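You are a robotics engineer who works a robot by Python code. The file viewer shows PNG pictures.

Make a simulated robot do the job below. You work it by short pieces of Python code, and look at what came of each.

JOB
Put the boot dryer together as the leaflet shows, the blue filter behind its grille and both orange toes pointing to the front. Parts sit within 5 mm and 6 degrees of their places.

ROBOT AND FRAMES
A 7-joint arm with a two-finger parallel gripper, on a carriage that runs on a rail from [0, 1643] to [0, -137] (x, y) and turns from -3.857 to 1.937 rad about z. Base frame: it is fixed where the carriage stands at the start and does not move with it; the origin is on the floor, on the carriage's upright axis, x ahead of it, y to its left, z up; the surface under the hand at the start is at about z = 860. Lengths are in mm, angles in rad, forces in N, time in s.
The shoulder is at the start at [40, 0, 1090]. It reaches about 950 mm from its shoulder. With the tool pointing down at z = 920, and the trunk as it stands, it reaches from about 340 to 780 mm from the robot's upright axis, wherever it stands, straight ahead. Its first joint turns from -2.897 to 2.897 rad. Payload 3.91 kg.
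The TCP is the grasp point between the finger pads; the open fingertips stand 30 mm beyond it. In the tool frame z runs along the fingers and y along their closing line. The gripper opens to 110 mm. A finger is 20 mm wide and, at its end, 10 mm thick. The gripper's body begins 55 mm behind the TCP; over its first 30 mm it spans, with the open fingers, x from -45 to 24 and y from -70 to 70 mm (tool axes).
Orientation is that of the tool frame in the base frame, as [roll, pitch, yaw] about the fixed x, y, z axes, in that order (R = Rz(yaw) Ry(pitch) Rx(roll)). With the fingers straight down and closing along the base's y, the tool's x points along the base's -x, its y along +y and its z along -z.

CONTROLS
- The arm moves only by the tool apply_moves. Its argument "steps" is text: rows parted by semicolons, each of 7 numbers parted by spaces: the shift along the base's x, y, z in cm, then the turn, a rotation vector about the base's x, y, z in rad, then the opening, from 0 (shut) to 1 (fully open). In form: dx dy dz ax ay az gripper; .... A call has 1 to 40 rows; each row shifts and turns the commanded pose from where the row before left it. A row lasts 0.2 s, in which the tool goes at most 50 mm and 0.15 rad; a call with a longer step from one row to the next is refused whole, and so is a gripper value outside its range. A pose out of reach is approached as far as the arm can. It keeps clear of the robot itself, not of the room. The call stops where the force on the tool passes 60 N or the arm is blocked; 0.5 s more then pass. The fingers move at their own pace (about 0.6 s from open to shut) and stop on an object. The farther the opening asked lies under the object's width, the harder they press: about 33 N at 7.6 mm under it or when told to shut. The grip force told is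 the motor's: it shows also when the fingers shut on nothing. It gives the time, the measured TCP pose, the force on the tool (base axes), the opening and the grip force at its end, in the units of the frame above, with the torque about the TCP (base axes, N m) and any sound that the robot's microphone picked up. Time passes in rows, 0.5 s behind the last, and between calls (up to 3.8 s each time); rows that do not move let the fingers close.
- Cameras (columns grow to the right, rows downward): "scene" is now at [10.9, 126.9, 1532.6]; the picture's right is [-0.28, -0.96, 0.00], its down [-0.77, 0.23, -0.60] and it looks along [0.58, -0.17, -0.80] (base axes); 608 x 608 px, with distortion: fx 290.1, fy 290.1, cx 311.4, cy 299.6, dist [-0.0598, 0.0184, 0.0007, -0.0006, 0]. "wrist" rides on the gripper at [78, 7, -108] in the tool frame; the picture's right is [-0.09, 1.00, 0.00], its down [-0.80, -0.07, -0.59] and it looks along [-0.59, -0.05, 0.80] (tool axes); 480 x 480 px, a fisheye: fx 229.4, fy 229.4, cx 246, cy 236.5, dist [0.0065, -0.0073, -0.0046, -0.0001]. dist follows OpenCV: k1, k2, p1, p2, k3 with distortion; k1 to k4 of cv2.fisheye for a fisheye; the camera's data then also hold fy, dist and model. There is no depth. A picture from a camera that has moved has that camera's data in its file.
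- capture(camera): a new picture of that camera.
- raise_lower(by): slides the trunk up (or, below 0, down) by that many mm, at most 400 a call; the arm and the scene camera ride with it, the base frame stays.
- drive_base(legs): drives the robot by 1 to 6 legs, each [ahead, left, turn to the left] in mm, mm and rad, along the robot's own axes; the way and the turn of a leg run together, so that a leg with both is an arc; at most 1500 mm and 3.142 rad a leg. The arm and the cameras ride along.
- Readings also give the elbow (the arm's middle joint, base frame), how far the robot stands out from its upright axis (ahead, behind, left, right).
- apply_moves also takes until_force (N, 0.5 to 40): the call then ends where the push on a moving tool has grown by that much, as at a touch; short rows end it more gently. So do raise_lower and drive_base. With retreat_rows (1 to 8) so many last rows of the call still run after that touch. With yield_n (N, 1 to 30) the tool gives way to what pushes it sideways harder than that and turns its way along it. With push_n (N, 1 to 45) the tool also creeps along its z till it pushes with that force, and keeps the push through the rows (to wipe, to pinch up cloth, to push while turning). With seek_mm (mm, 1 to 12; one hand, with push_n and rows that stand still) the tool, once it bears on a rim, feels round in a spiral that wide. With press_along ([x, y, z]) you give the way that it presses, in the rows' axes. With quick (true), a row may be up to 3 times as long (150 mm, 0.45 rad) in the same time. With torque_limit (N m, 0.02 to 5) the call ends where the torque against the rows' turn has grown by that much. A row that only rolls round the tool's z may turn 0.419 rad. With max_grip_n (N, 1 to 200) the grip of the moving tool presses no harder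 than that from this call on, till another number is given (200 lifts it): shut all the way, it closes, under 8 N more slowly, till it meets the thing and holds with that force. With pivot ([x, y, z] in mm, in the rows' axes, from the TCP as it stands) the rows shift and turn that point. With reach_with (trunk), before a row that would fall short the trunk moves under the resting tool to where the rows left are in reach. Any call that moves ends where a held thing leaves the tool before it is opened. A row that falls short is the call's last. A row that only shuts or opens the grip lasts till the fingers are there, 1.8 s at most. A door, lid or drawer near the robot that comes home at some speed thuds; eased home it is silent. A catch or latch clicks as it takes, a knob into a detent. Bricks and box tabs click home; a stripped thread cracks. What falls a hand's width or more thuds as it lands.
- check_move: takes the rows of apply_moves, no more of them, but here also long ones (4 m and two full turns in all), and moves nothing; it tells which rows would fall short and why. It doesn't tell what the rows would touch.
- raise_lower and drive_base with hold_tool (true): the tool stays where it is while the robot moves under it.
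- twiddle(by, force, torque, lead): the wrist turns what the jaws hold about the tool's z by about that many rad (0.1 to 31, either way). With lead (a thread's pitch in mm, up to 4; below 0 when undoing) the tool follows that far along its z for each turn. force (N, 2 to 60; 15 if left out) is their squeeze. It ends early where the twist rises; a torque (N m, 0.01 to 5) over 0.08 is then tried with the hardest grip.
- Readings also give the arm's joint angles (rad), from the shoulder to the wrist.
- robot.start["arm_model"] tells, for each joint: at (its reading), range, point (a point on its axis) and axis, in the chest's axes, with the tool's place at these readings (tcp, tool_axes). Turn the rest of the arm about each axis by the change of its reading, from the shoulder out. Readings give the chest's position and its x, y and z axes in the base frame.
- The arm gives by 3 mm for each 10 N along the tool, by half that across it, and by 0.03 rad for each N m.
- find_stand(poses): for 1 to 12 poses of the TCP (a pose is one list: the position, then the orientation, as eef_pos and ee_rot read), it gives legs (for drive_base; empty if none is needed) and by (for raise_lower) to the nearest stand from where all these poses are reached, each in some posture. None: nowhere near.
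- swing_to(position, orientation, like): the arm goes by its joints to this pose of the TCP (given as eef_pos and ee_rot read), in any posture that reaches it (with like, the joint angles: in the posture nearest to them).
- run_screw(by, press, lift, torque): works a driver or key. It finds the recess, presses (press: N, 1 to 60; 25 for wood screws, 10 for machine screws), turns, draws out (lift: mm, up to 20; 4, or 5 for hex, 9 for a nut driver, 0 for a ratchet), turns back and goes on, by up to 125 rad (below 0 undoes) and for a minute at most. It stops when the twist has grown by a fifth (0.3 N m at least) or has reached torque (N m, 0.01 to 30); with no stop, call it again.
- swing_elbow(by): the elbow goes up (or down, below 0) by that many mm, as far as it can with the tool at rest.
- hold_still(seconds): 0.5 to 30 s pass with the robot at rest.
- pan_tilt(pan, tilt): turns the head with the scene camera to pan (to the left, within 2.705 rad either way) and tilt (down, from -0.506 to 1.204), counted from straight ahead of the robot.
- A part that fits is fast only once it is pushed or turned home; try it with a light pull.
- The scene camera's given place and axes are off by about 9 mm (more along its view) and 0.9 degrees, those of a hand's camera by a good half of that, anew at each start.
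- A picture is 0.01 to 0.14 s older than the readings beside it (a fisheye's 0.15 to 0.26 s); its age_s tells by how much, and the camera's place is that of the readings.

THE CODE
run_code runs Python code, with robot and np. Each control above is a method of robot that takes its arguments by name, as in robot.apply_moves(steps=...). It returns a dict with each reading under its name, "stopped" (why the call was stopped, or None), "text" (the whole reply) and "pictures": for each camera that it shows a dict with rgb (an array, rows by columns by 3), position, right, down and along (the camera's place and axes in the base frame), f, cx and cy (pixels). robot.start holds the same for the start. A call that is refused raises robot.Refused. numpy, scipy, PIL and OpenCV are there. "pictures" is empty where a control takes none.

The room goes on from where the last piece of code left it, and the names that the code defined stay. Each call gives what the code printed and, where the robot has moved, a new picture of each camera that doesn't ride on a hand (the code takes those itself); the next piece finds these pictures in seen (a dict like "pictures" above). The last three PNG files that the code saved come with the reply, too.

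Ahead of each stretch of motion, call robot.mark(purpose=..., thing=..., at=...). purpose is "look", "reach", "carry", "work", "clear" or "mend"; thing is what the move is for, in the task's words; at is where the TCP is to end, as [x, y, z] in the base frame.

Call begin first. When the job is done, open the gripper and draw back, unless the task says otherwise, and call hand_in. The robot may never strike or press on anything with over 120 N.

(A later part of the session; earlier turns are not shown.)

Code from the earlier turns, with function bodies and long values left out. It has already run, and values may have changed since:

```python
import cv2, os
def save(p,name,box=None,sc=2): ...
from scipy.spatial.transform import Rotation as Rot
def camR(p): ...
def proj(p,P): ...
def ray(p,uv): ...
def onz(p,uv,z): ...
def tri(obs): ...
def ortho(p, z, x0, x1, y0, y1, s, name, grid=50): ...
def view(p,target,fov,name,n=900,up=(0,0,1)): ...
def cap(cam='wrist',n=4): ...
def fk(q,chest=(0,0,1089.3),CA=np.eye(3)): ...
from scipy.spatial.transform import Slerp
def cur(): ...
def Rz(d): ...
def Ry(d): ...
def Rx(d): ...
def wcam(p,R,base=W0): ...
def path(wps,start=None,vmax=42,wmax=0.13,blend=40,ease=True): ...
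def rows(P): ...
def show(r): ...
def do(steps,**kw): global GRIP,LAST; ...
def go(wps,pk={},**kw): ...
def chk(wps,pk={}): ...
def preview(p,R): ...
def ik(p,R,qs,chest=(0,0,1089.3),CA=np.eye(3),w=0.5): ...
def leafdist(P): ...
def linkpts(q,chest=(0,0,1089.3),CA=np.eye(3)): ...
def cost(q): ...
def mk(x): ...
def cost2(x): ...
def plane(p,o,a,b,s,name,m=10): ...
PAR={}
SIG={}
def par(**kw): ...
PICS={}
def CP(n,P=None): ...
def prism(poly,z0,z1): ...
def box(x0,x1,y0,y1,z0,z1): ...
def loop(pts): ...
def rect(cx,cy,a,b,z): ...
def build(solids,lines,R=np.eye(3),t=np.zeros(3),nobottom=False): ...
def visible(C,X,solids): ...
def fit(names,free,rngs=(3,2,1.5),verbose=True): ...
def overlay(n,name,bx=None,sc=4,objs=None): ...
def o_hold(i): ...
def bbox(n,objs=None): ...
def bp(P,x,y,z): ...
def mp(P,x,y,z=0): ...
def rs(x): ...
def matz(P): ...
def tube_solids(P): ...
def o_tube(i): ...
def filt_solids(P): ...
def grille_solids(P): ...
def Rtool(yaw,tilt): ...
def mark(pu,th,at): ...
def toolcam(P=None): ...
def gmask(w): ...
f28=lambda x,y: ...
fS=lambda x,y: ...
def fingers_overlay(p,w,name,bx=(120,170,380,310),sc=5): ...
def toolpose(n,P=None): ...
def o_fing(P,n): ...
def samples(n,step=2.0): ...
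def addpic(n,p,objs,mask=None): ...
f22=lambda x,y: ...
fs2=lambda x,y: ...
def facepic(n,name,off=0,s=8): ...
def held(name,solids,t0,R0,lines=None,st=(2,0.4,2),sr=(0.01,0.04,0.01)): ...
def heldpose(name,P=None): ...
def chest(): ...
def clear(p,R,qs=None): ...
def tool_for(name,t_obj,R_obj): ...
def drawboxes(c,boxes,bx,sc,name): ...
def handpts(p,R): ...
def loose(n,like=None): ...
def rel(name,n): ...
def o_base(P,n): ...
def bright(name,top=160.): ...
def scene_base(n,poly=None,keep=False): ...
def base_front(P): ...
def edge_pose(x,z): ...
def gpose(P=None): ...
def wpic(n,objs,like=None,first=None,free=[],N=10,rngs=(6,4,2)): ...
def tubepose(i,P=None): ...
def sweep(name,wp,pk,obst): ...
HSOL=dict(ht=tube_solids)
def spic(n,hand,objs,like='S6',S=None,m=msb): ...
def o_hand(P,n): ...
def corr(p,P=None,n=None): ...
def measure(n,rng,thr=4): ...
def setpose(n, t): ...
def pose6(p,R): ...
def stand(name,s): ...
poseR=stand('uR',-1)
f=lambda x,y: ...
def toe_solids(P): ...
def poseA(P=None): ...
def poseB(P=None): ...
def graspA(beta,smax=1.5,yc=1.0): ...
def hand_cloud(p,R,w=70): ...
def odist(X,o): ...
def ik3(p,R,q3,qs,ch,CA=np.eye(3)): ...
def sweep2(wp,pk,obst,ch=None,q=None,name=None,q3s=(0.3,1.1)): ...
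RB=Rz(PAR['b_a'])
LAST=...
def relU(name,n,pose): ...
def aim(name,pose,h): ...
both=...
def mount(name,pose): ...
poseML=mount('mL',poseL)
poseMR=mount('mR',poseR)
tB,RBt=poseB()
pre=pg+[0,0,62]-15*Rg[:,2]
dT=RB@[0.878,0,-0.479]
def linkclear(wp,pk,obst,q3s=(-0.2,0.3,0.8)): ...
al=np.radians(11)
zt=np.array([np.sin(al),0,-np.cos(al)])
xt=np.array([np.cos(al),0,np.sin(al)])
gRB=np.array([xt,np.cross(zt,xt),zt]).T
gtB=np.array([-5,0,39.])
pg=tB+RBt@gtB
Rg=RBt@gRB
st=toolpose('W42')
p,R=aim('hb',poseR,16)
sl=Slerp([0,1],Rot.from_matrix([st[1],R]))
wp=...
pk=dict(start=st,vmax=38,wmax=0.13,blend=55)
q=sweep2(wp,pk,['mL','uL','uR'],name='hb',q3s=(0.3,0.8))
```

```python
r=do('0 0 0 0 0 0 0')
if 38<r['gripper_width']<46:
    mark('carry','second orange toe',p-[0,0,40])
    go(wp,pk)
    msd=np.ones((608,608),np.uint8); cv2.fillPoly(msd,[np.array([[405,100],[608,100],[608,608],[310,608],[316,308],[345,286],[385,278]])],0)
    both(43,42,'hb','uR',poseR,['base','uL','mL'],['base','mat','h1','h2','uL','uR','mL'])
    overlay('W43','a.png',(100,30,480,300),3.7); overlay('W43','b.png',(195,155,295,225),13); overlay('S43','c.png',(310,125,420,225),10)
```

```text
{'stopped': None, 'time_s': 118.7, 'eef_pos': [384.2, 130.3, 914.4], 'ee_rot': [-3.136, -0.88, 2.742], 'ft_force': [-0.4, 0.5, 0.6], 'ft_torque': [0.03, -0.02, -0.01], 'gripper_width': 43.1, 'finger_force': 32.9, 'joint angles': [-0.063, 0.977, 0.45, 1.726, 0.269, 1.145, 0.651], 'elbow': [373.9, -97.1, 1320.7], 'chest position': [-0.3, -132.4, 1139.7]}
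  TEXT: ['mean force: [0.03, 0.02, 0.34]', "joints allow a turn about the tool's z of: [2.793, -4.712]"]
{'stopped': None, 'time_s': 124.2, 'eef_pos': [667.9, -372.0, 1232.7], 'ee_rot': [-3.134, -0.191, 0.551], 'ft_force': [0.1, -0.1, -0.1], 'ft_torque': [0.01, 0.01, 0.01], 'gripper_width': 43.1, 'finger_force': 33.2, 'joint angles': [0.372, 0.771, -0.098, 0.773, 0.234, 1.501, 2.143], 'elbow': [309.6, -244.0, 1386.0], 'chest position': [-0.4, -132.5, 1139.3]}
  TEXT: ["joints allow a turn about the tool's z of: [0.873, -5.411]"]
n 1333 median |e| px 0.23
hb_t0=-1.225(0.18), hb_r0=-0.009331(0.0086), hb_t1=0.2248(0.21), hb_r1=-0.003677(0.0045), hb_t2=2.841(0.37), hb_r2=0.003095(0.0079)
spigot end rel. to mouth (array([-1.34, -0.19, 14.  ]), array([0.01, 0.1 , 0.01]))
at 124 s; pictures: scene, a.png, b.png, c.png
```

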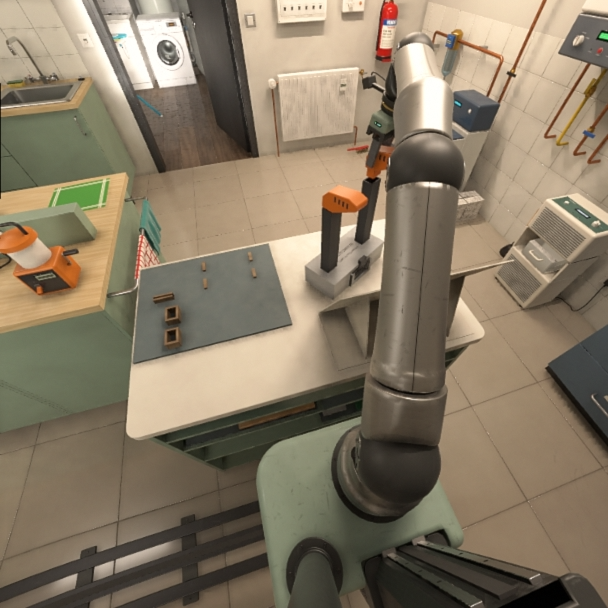

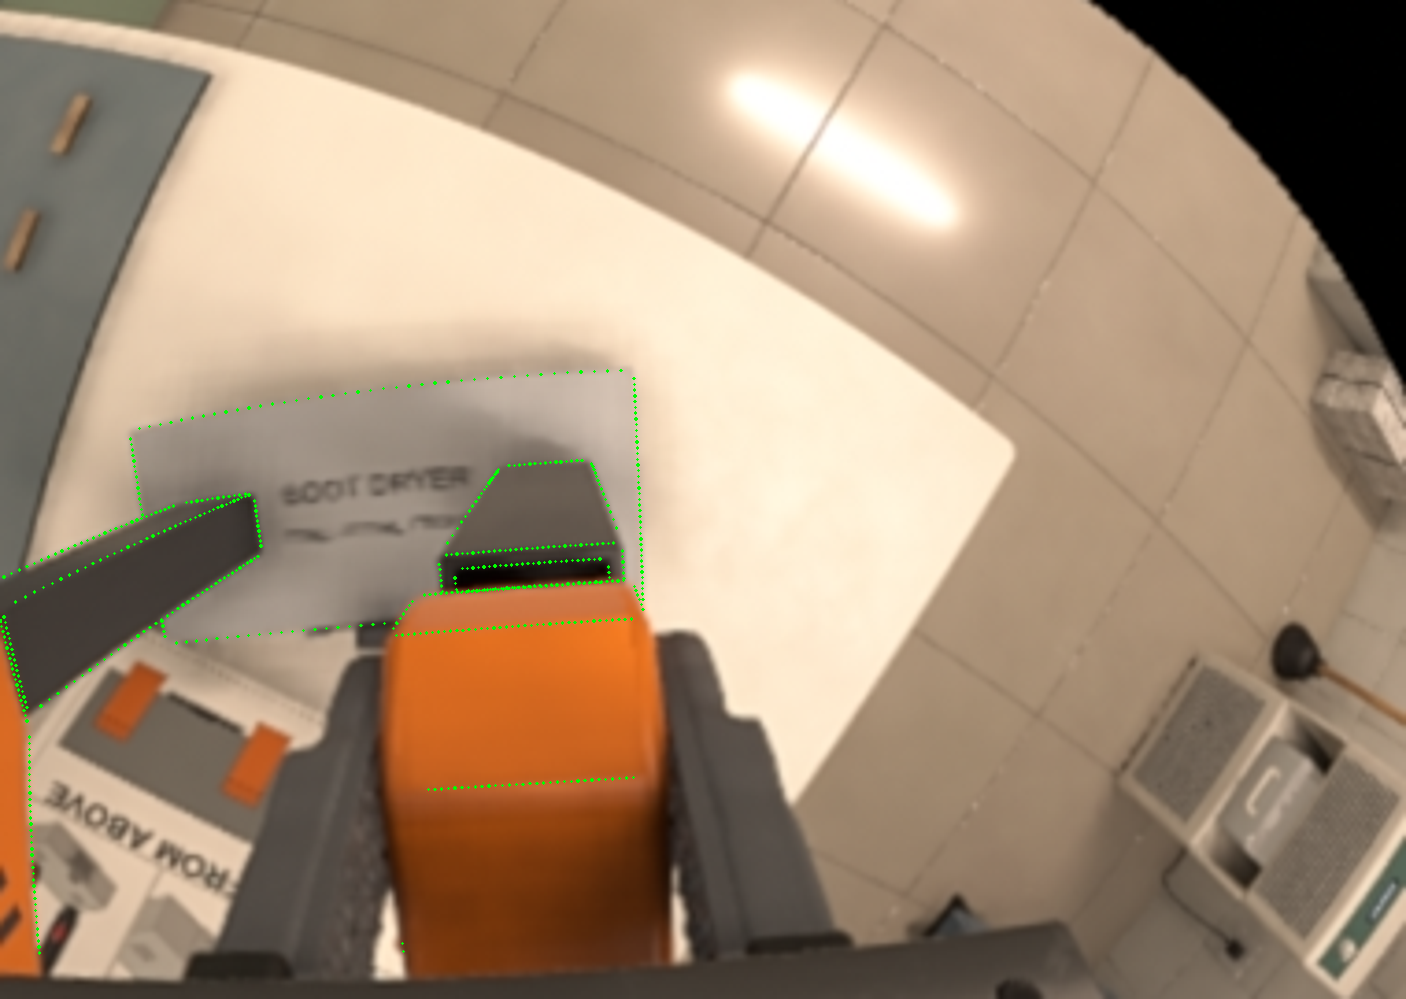

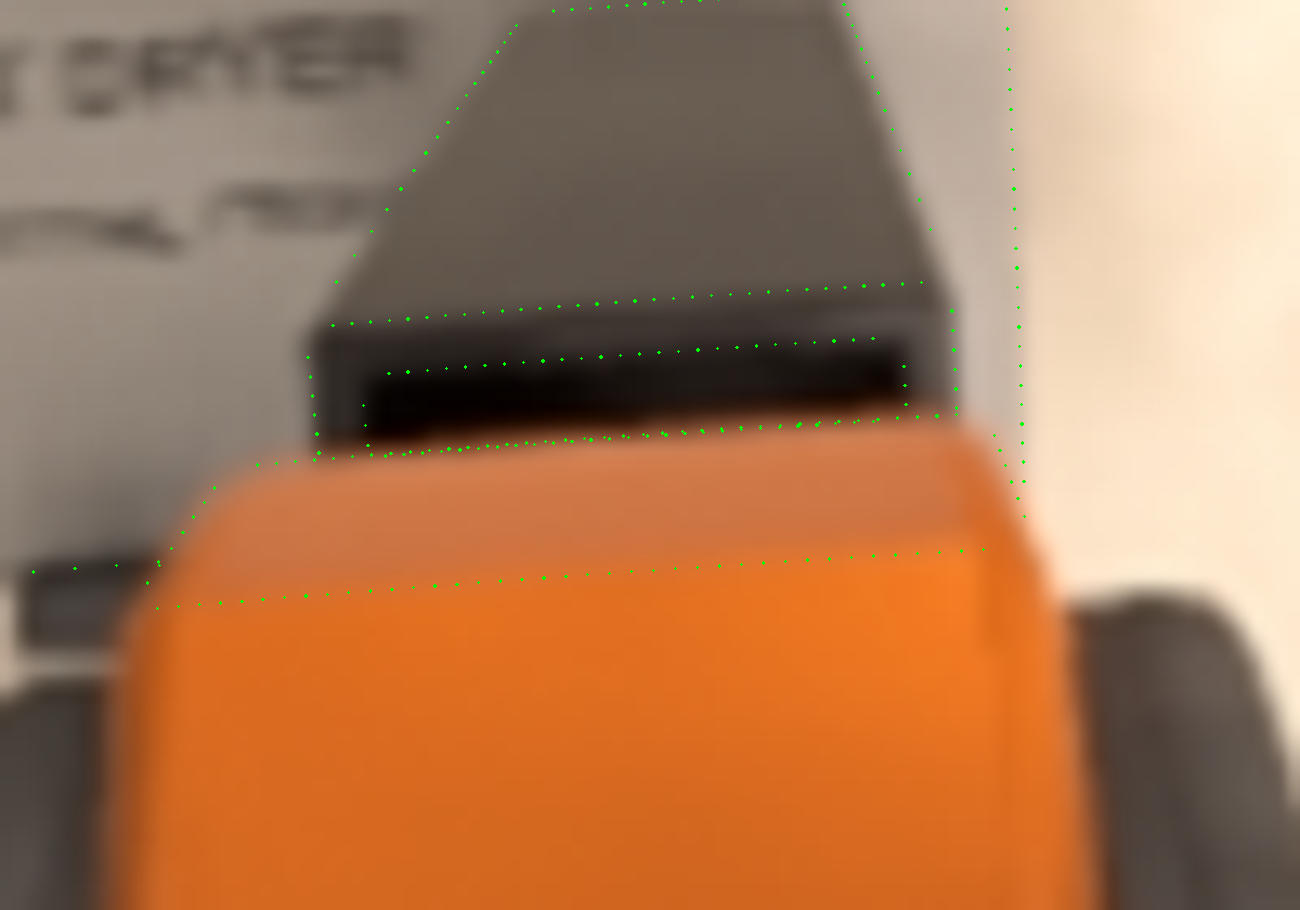

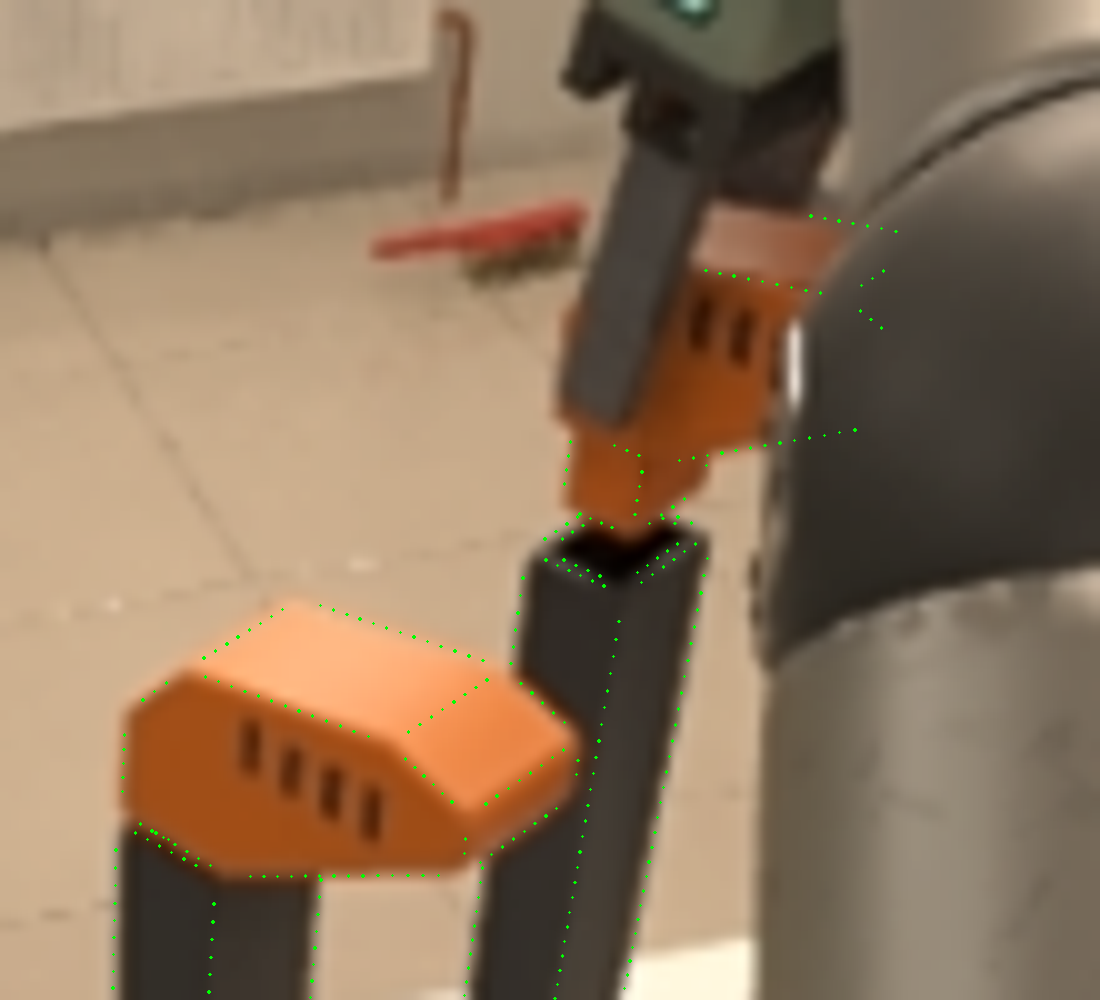

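```python
cv2.fillPoly(msd,[np.array([[392,100],[420,100],[420,280],[383,280],[386,160]])],0)
st=toolpose('W43'); p,R=aim('hb',poseR,4.5)
mark('carry','second orange toe',p-[0,0,28])
go([(p,R,0)],dict(start=st,vmax=5),until_force=3)
both(44,43,'hb','uR',poseR,['base','uL','mL'],['base','mat','h1','h2','uL','uR','mL'])
overlay('W44','a.png',(195,155,295,225),13); save(PICS['S44']['p'],'b.png',(350,150,395,200),20)
e,_=relU('hb','W44',poseR)
if abs(e[0])<1.3 and abs(e[1])<1.3 and e[2]>0.5:
    st=toolpose('W44'); p=st[0]; c=-0.7*e
    go([(p+RB@[c[0],c[1],-1.5],),(p+RB@[c[0],c[1],-36],)],dict(start=st,vmax=3.4,blend=0.01),until_force=5)
    both(45,44,'hb','uR',poseR,['base','uL','mL'],['base','mat','h1','h2','uL','uR','mL'])
    save(PICS['S45']['p'],'c.png',(310,135,410,235),10)
```

```text
{'stopped': None, 'time_s': 125.2, 'eef_pos': [669.0, -369.8, 1222.0], 'ee_rot': [-3.134, -0.191, 0.551], 'ft_force': [0.5, -0.6, -0.6], 'ft_torque': [0.02, -0.04, 0.0], 'gripper_width': 43.1, 'finger_force': 32.8, 'joint angles': [0.368, 0.771, -0.098, 0.796, 0.234, 1.478, 2.142], 'elbow': [311.2, -240.7, 1389.0], 'chest position': [-0.3, -132.5, 1139.3]}
  TEXT: ["joints allow a turn about the tool's z of: [0.873, -5.411]"]
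n 1320 median |e| px 0.22
hb_t0=-1.194(0.18), hb_r0=0.007721(0.0092), hb_t1=0.15(0.22), hb_r1=-0.001944(0.0044), hb_t2=2.781(0.37), hb_r2=0.0008951(0.0085)
spigot end rel. to mouth (array([0.39, 0.14, 4.5 ]), array([0.95, 0.03, 0.43]))
{'stopped': "stopped in row 11: the force on the tool changed by as much as was asked; the commanded pose now lies on the row's line, as far along as the tool got", 'time_s': 127.9, 'eef_pos': [669.3, -371.0, 1197.3], 'ee_rot': [-3.137, -0.196, 0.55], 'ft_force': [-0.1, 0.4, 0.1], 'ft_torque': [0.0, -0.04, 0.01], 'gripper_width': 43.1, 'finger_force': 33.1, 'joint angles': [0.363, 0.761, -0.099, 0.894, 0.239, 1.389, 2.122], 'elbow': [306.5, -240.7, 1389.5], 'chest position': [-0.3, -132.4, 1139.2]}
  TEXT: ["joints allow a turn about the tool's z of: [1.047, -5.585]", "stopped in row 11: the force on the tool changed by as much as was asked; the commanded pose now lies on the row's line, as far along as the tool got"]
n 1228 median |e| px 0.23
hb_t0=-0.9435(0.25), hb_r0=-0.01339(0.0075), hb_t1=0.2608(0.24), hb_r1=-0.01651(0.0066), hb_t2=1.694(0.41), hb_r2=0.0003159(0.0093)
spigot end rel. to mouth (array([  0.5 ,  -0.84, -23.24]), array([-0.44,  0.64,  0.07]))
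at 128 s; pictures: scene, a.png, b.png, c.png
```

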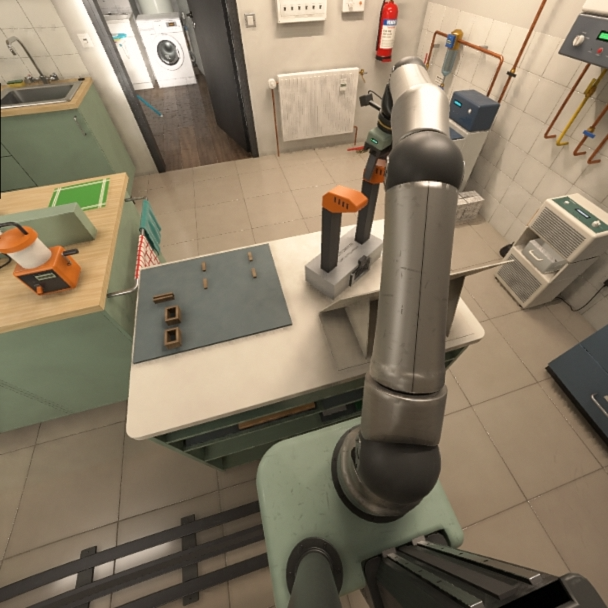

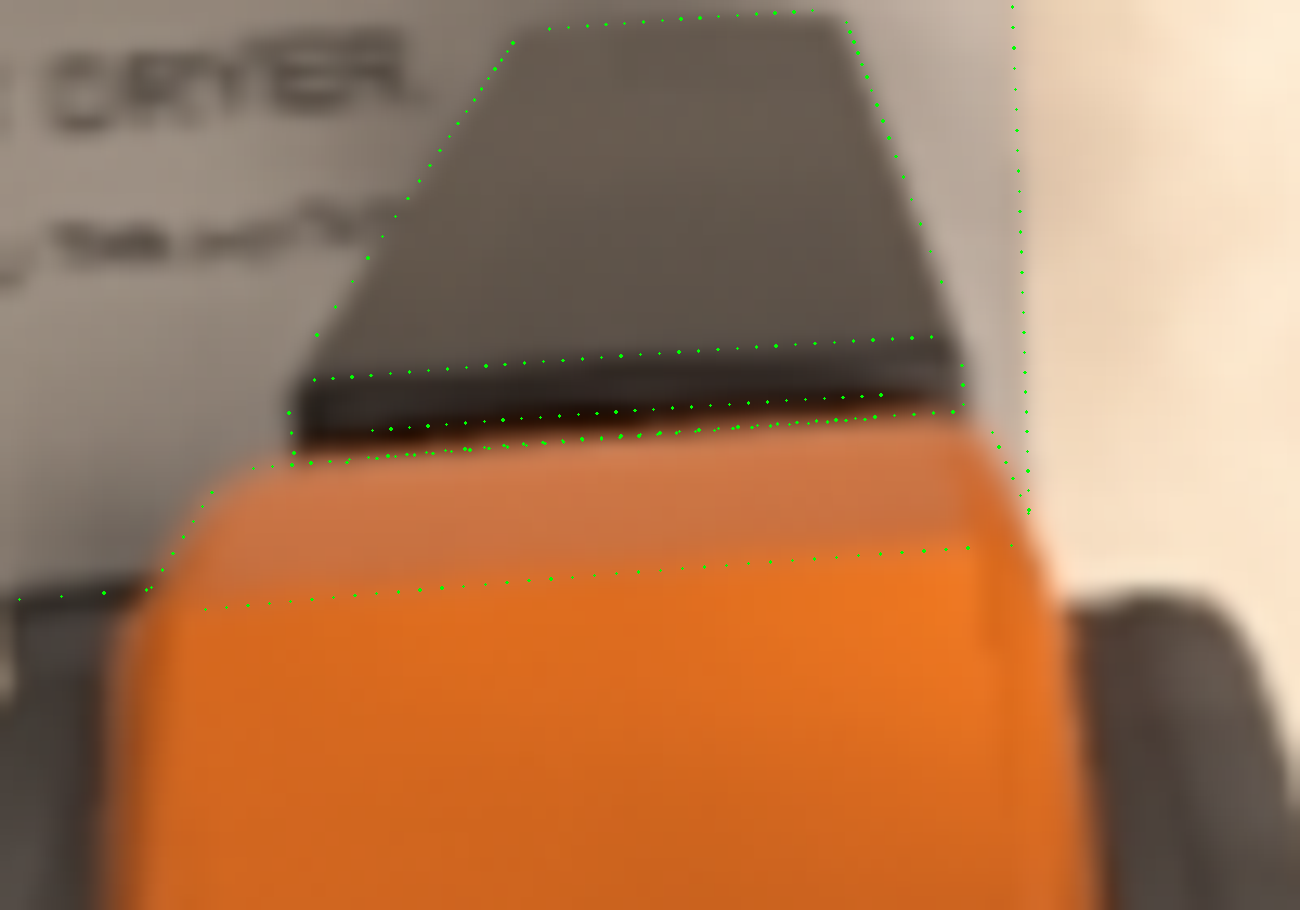

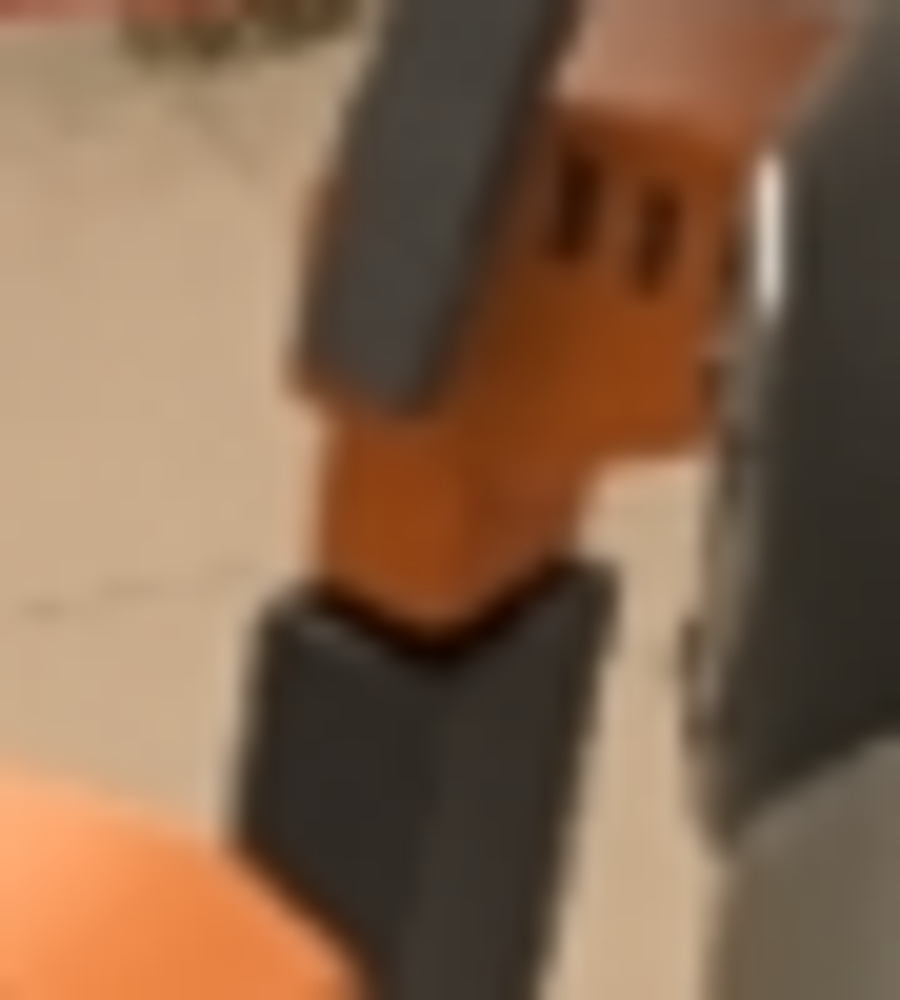

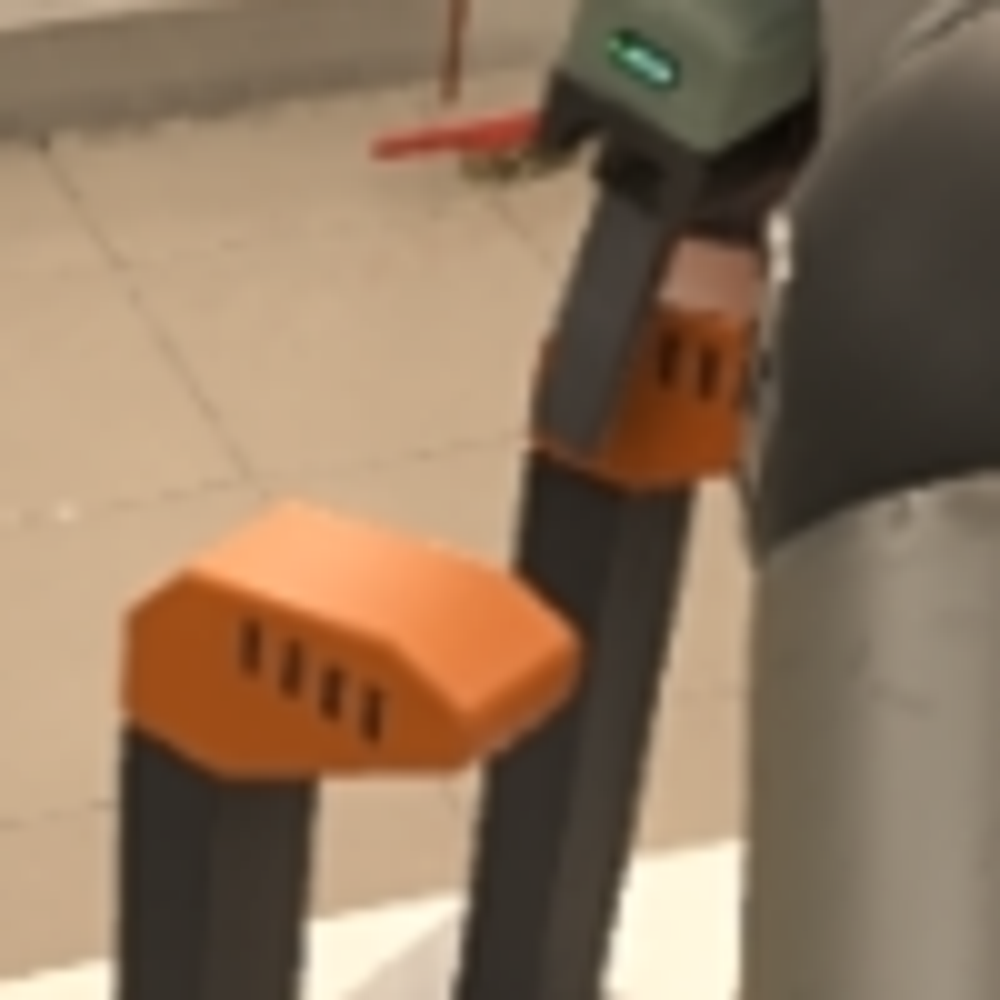

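```python
st=toolpose('W45'); mark('work','second orange toe',st[0])
z0=LAST['eef_pos'][2]; do(['0 0 -0.25 0 0 0 0']*5,until_force=12); print('sank',z0-LAST['eef_pos'][2])
end=np.array([535,-455,1305.]); mark('clear','second orange toe',end)
do('0 0 0 0 0 0 0.68')
p,R=cur(); wp=[(p-85*R[:,2],None,0.85),(end,None,1.0)]; pk=dict(vmax=34,blend=30)
sweep2(wp,pk,['mL','mR'],q3s=(0,0.6))
if 'every row' in chk(wp,pk)['text']: go(wp,pk)
msd=np.ones((608,608),np.uint8); cv2.fillPoly(msd,[np.array([[430,100],[608,100],[608,608],[310,608],[316,308],[345,286],[405,276]])],0)
addpic('W46',cap('wrist',10),['base','uL','uR','mL','mR'],gmask(LAST['gripper_width'])); loose('W46','W45')
spic('S46','W46',['base','front','mat','h1','h2','uL','uR','mL','mR'],m=msd,S=cap('scene',12))
for i in range(3): SIG[f'W46_r{i}']=0.004; SIG[f'S46_r{i}']=0.004
for u in ('uL','uR'): SIG[u+'_rx']=SIG[u+'_ry']=1.5
fit(['W46','S46'],['W46_','S46_'],(5,3),False); fit(['W46','S46'],['W46_','S46_','uL_','uR_','mL_','mR_'],(3,1.5))
for nm,f,s in (('left toe',poseML,1),('right toe',poseMR,-1)):
    t,R=f(); print(nm,(RB.T@(t-bp(PAR,0,s*PAR['b_s'],PAR['b_H']+PAR['t_L']))).round(1),Rot.from_matrix(RB.T@R).as_rotvec(degrees=True).round(1))
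save(PICS['S46']['p'],'a.png',(290,150,420,305),7); overlay('W46','b.png',(0,0,480,330),2.8)
```

```text
{'stopped': "stopped in row 5: the force on the tool changed by as much as was asked; the commanded pose now lies on the row's line, as far along as the tool got", 'time_s': 129.3, 'eef_pos': [669.0, -371.3, 1197.2], 'ee_rot': [-3.138, -0.197, 0.553], 'ft_force': [-0.4, 0.0, 2.8], 'ft_torque': [-0.03, -0.08, -0.02], 'gripper_width': 43.1, 'finger_force': 33.0, 'joint angles': [0.363, 0.759, -0.101, 0.897, 0.239, 1.386, 2.121], 'elbow': [306.7, -235.7, 1388.5], 'chest position': [-0.5, -132.4, 1139.2]}
  TEXT: ["joints allow a turn about the tool's z of: [1.047, -5.585]", "stopped in row 5: the force on the tool changed by as much as was asked; the commanded pose now lies on the row's line, as far along as the tool got"]
sank 0.09999999999990905
{'stopped': None, 'time_s': 130.1, 'eef_pos': [669.5, -370.8, 1194.1], 'ee_rot': [-3.133, -0.192, 0.551], 'ft_force': [-0.7, 0.0, 0.1], 'ft_torque': [0.04, 0.01, -0.01], 'gripper_width': 75.4, 'finger_force': 0.1, 'joint angles': [0.363, 0.761, -0.101, 0.895, 0.239, 1.393, 2.122], 'elbow': [306.7, -235.7, 1388.5], 'chest position': [-0.3, -132.5, 1139.2]}
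  TEXT: ['mean force: [-0.08, 0.06, 0.78]', "joints allow a turn about the tool's z of: [1.047, -5.585]"]
['zmin', 'mL', 'mR', 'leaf', 'linkleaf', 'ikerr', 'q7']
[[1162 1178 1211 1238 1251 1258 1264 1270 1273]
 [  75   77   79   83   82   81   88   87   91]
 [  15   17   21   31   40   50   65   80   88]
 [ 282  288  300  309  297  276  255  236  227]
 [ 216  217  217  219  231  244  255  263  267]
 [   0    0    0    0    0    0    0    0    0]
 [ 212  213  214  214  210  205  200  194  192]]
8 rows
every row is in reach
{'stopped': None, 'time_s': 132.2, 'eef_pos': [533.2, -454.0, 1305.8], 'ee_rot': [-3.138, -0.195, 0.55], 'ft_force': [0.0, -0.3, -0.4], 'ft_torque': [0.01, 0.02, 0.03], 'gripper_width': 108.4, 'finger_force': 0.0, 'joint angles': [0.557, 0.506, -0.145, 1.026, 0.257, 1.552, 1.909], 'elbow': [220.2, -253.5, 1455.2], 'chest position': [-0.2, -132.5, 1139.3]}
  TEXT: ["joints allow a turn about the tool's z of: [1.222, -5.236]"]
n 1258 median |e| px 0.19
uR_x=0.2216(0.5), uR_y=0.2799(0.58), uR_z=1.322(0.72), uR_a=0.6386(0.94), uR_rx=0.4547(0.25), uR_ry=0.005145(0.27), uL_x=0.1601(0.36), uL_y=-0.09694(0.39), uL_z=1.643(0.58), uL_a=-0.9815(0.73), uL_rx=0.007747(0.15), uL_ry=-0.1693(0.19), mL_x=-0.06183(0.51), mL_y=-0.3142(0.4), mL_z=-0.381(0.49), mL_a=0.4729(0.77), mL_rx=1.076(0.4), mL_ry=-1.619(0.32), mR_x=-0.9615(0.88), mR_y=0.7494(0.99), mR_z=0.8407(0.72), mR_a=-0.1423(0.96), mR_rx=-0.5582(0.59), mR_ry=-1.944(0.43)
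left toe [-0.6 -0.4  1.3] [ 1.1 -1.8 -0.5]
right toe [-0.7 -0.7  2.2] [-0.1 -1.9  0.5]
at 132 s; pictures: scene, a.png, b.png
```

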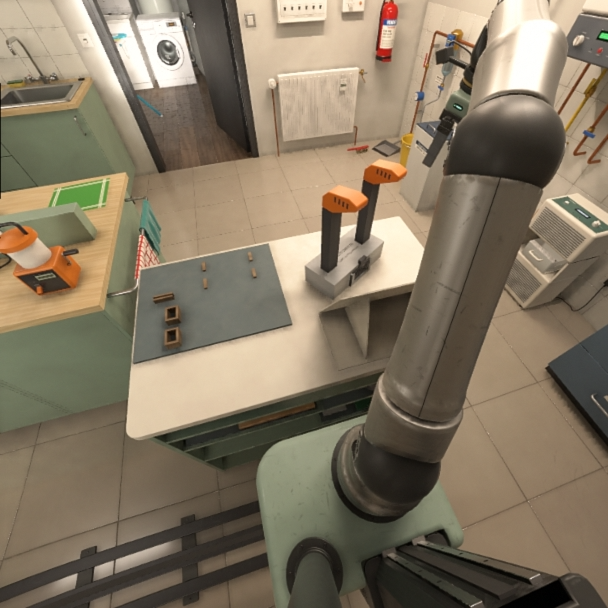

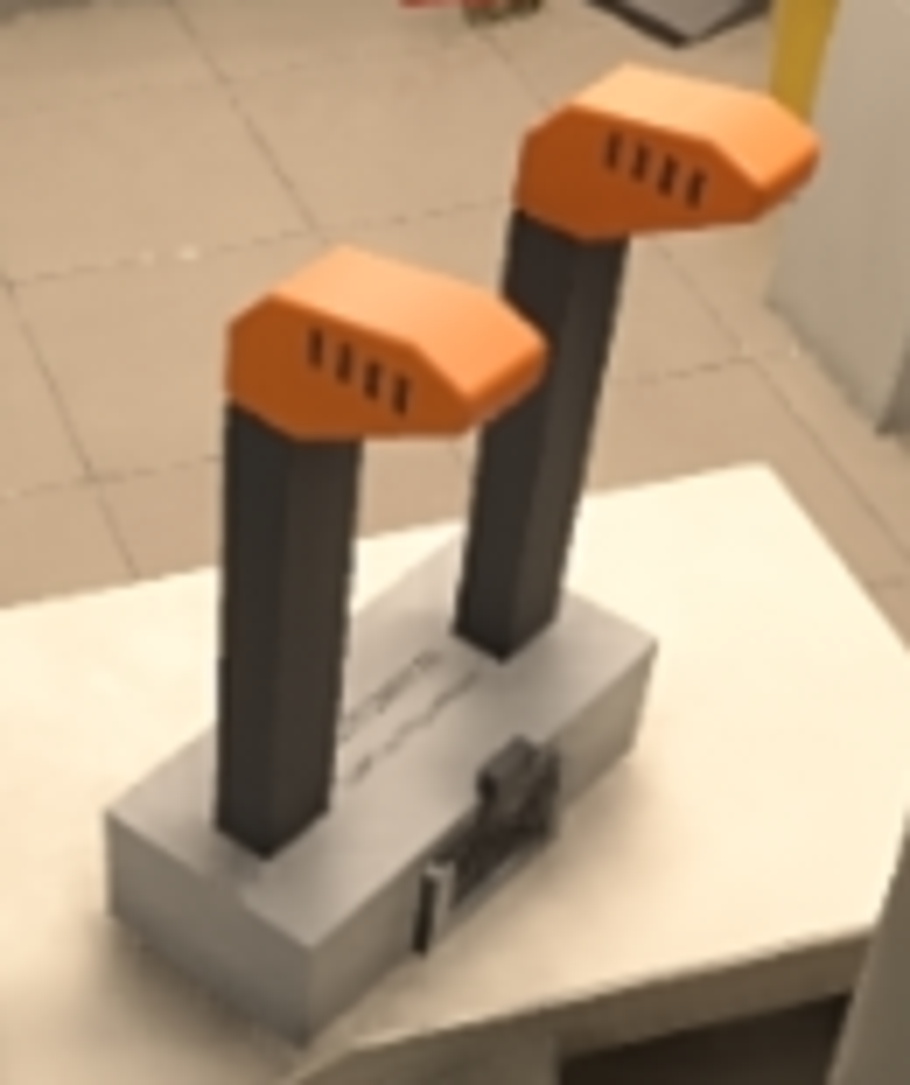

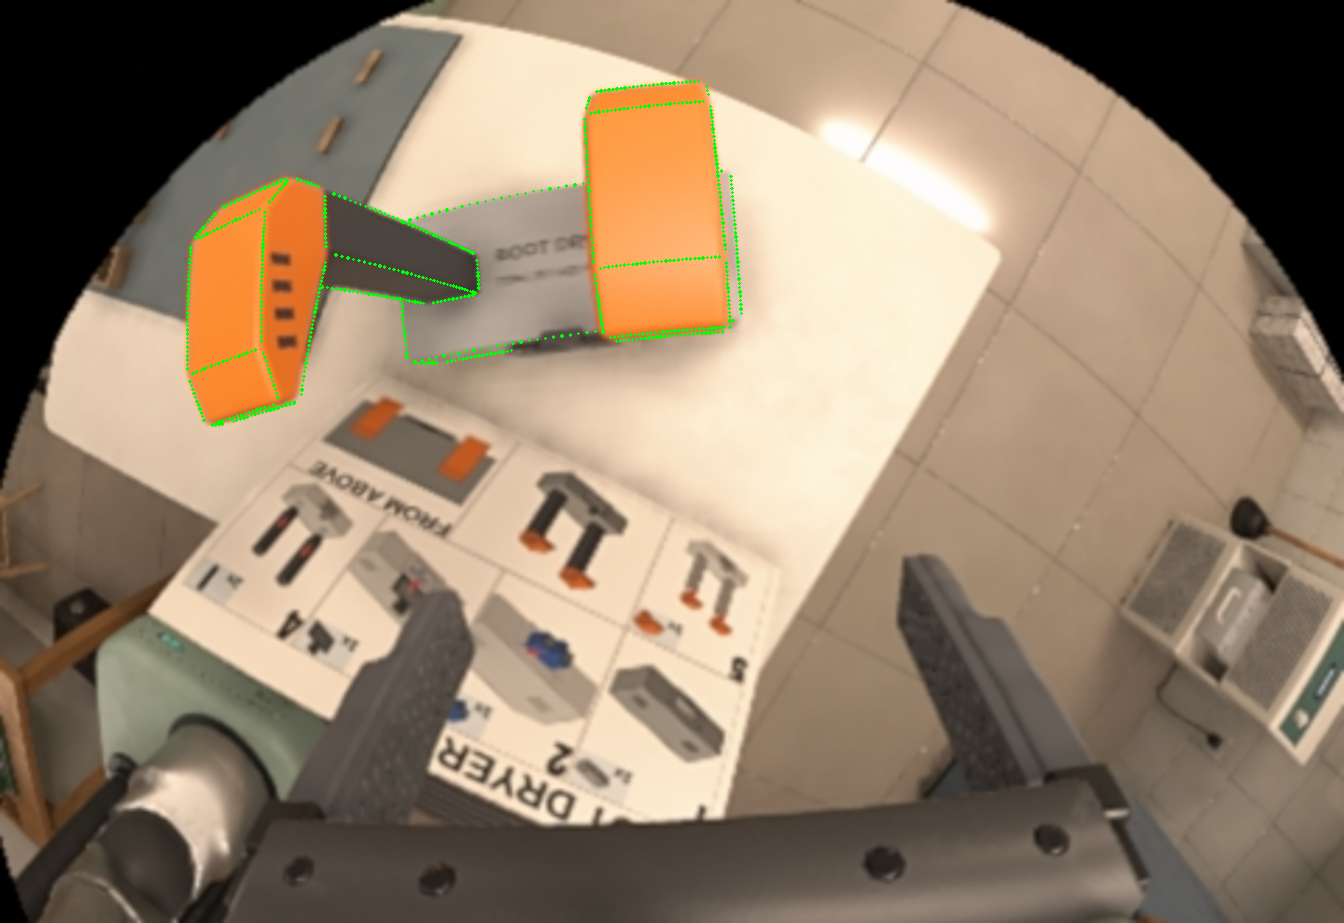

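Request:
hand_in()

```text
Handed in.
```

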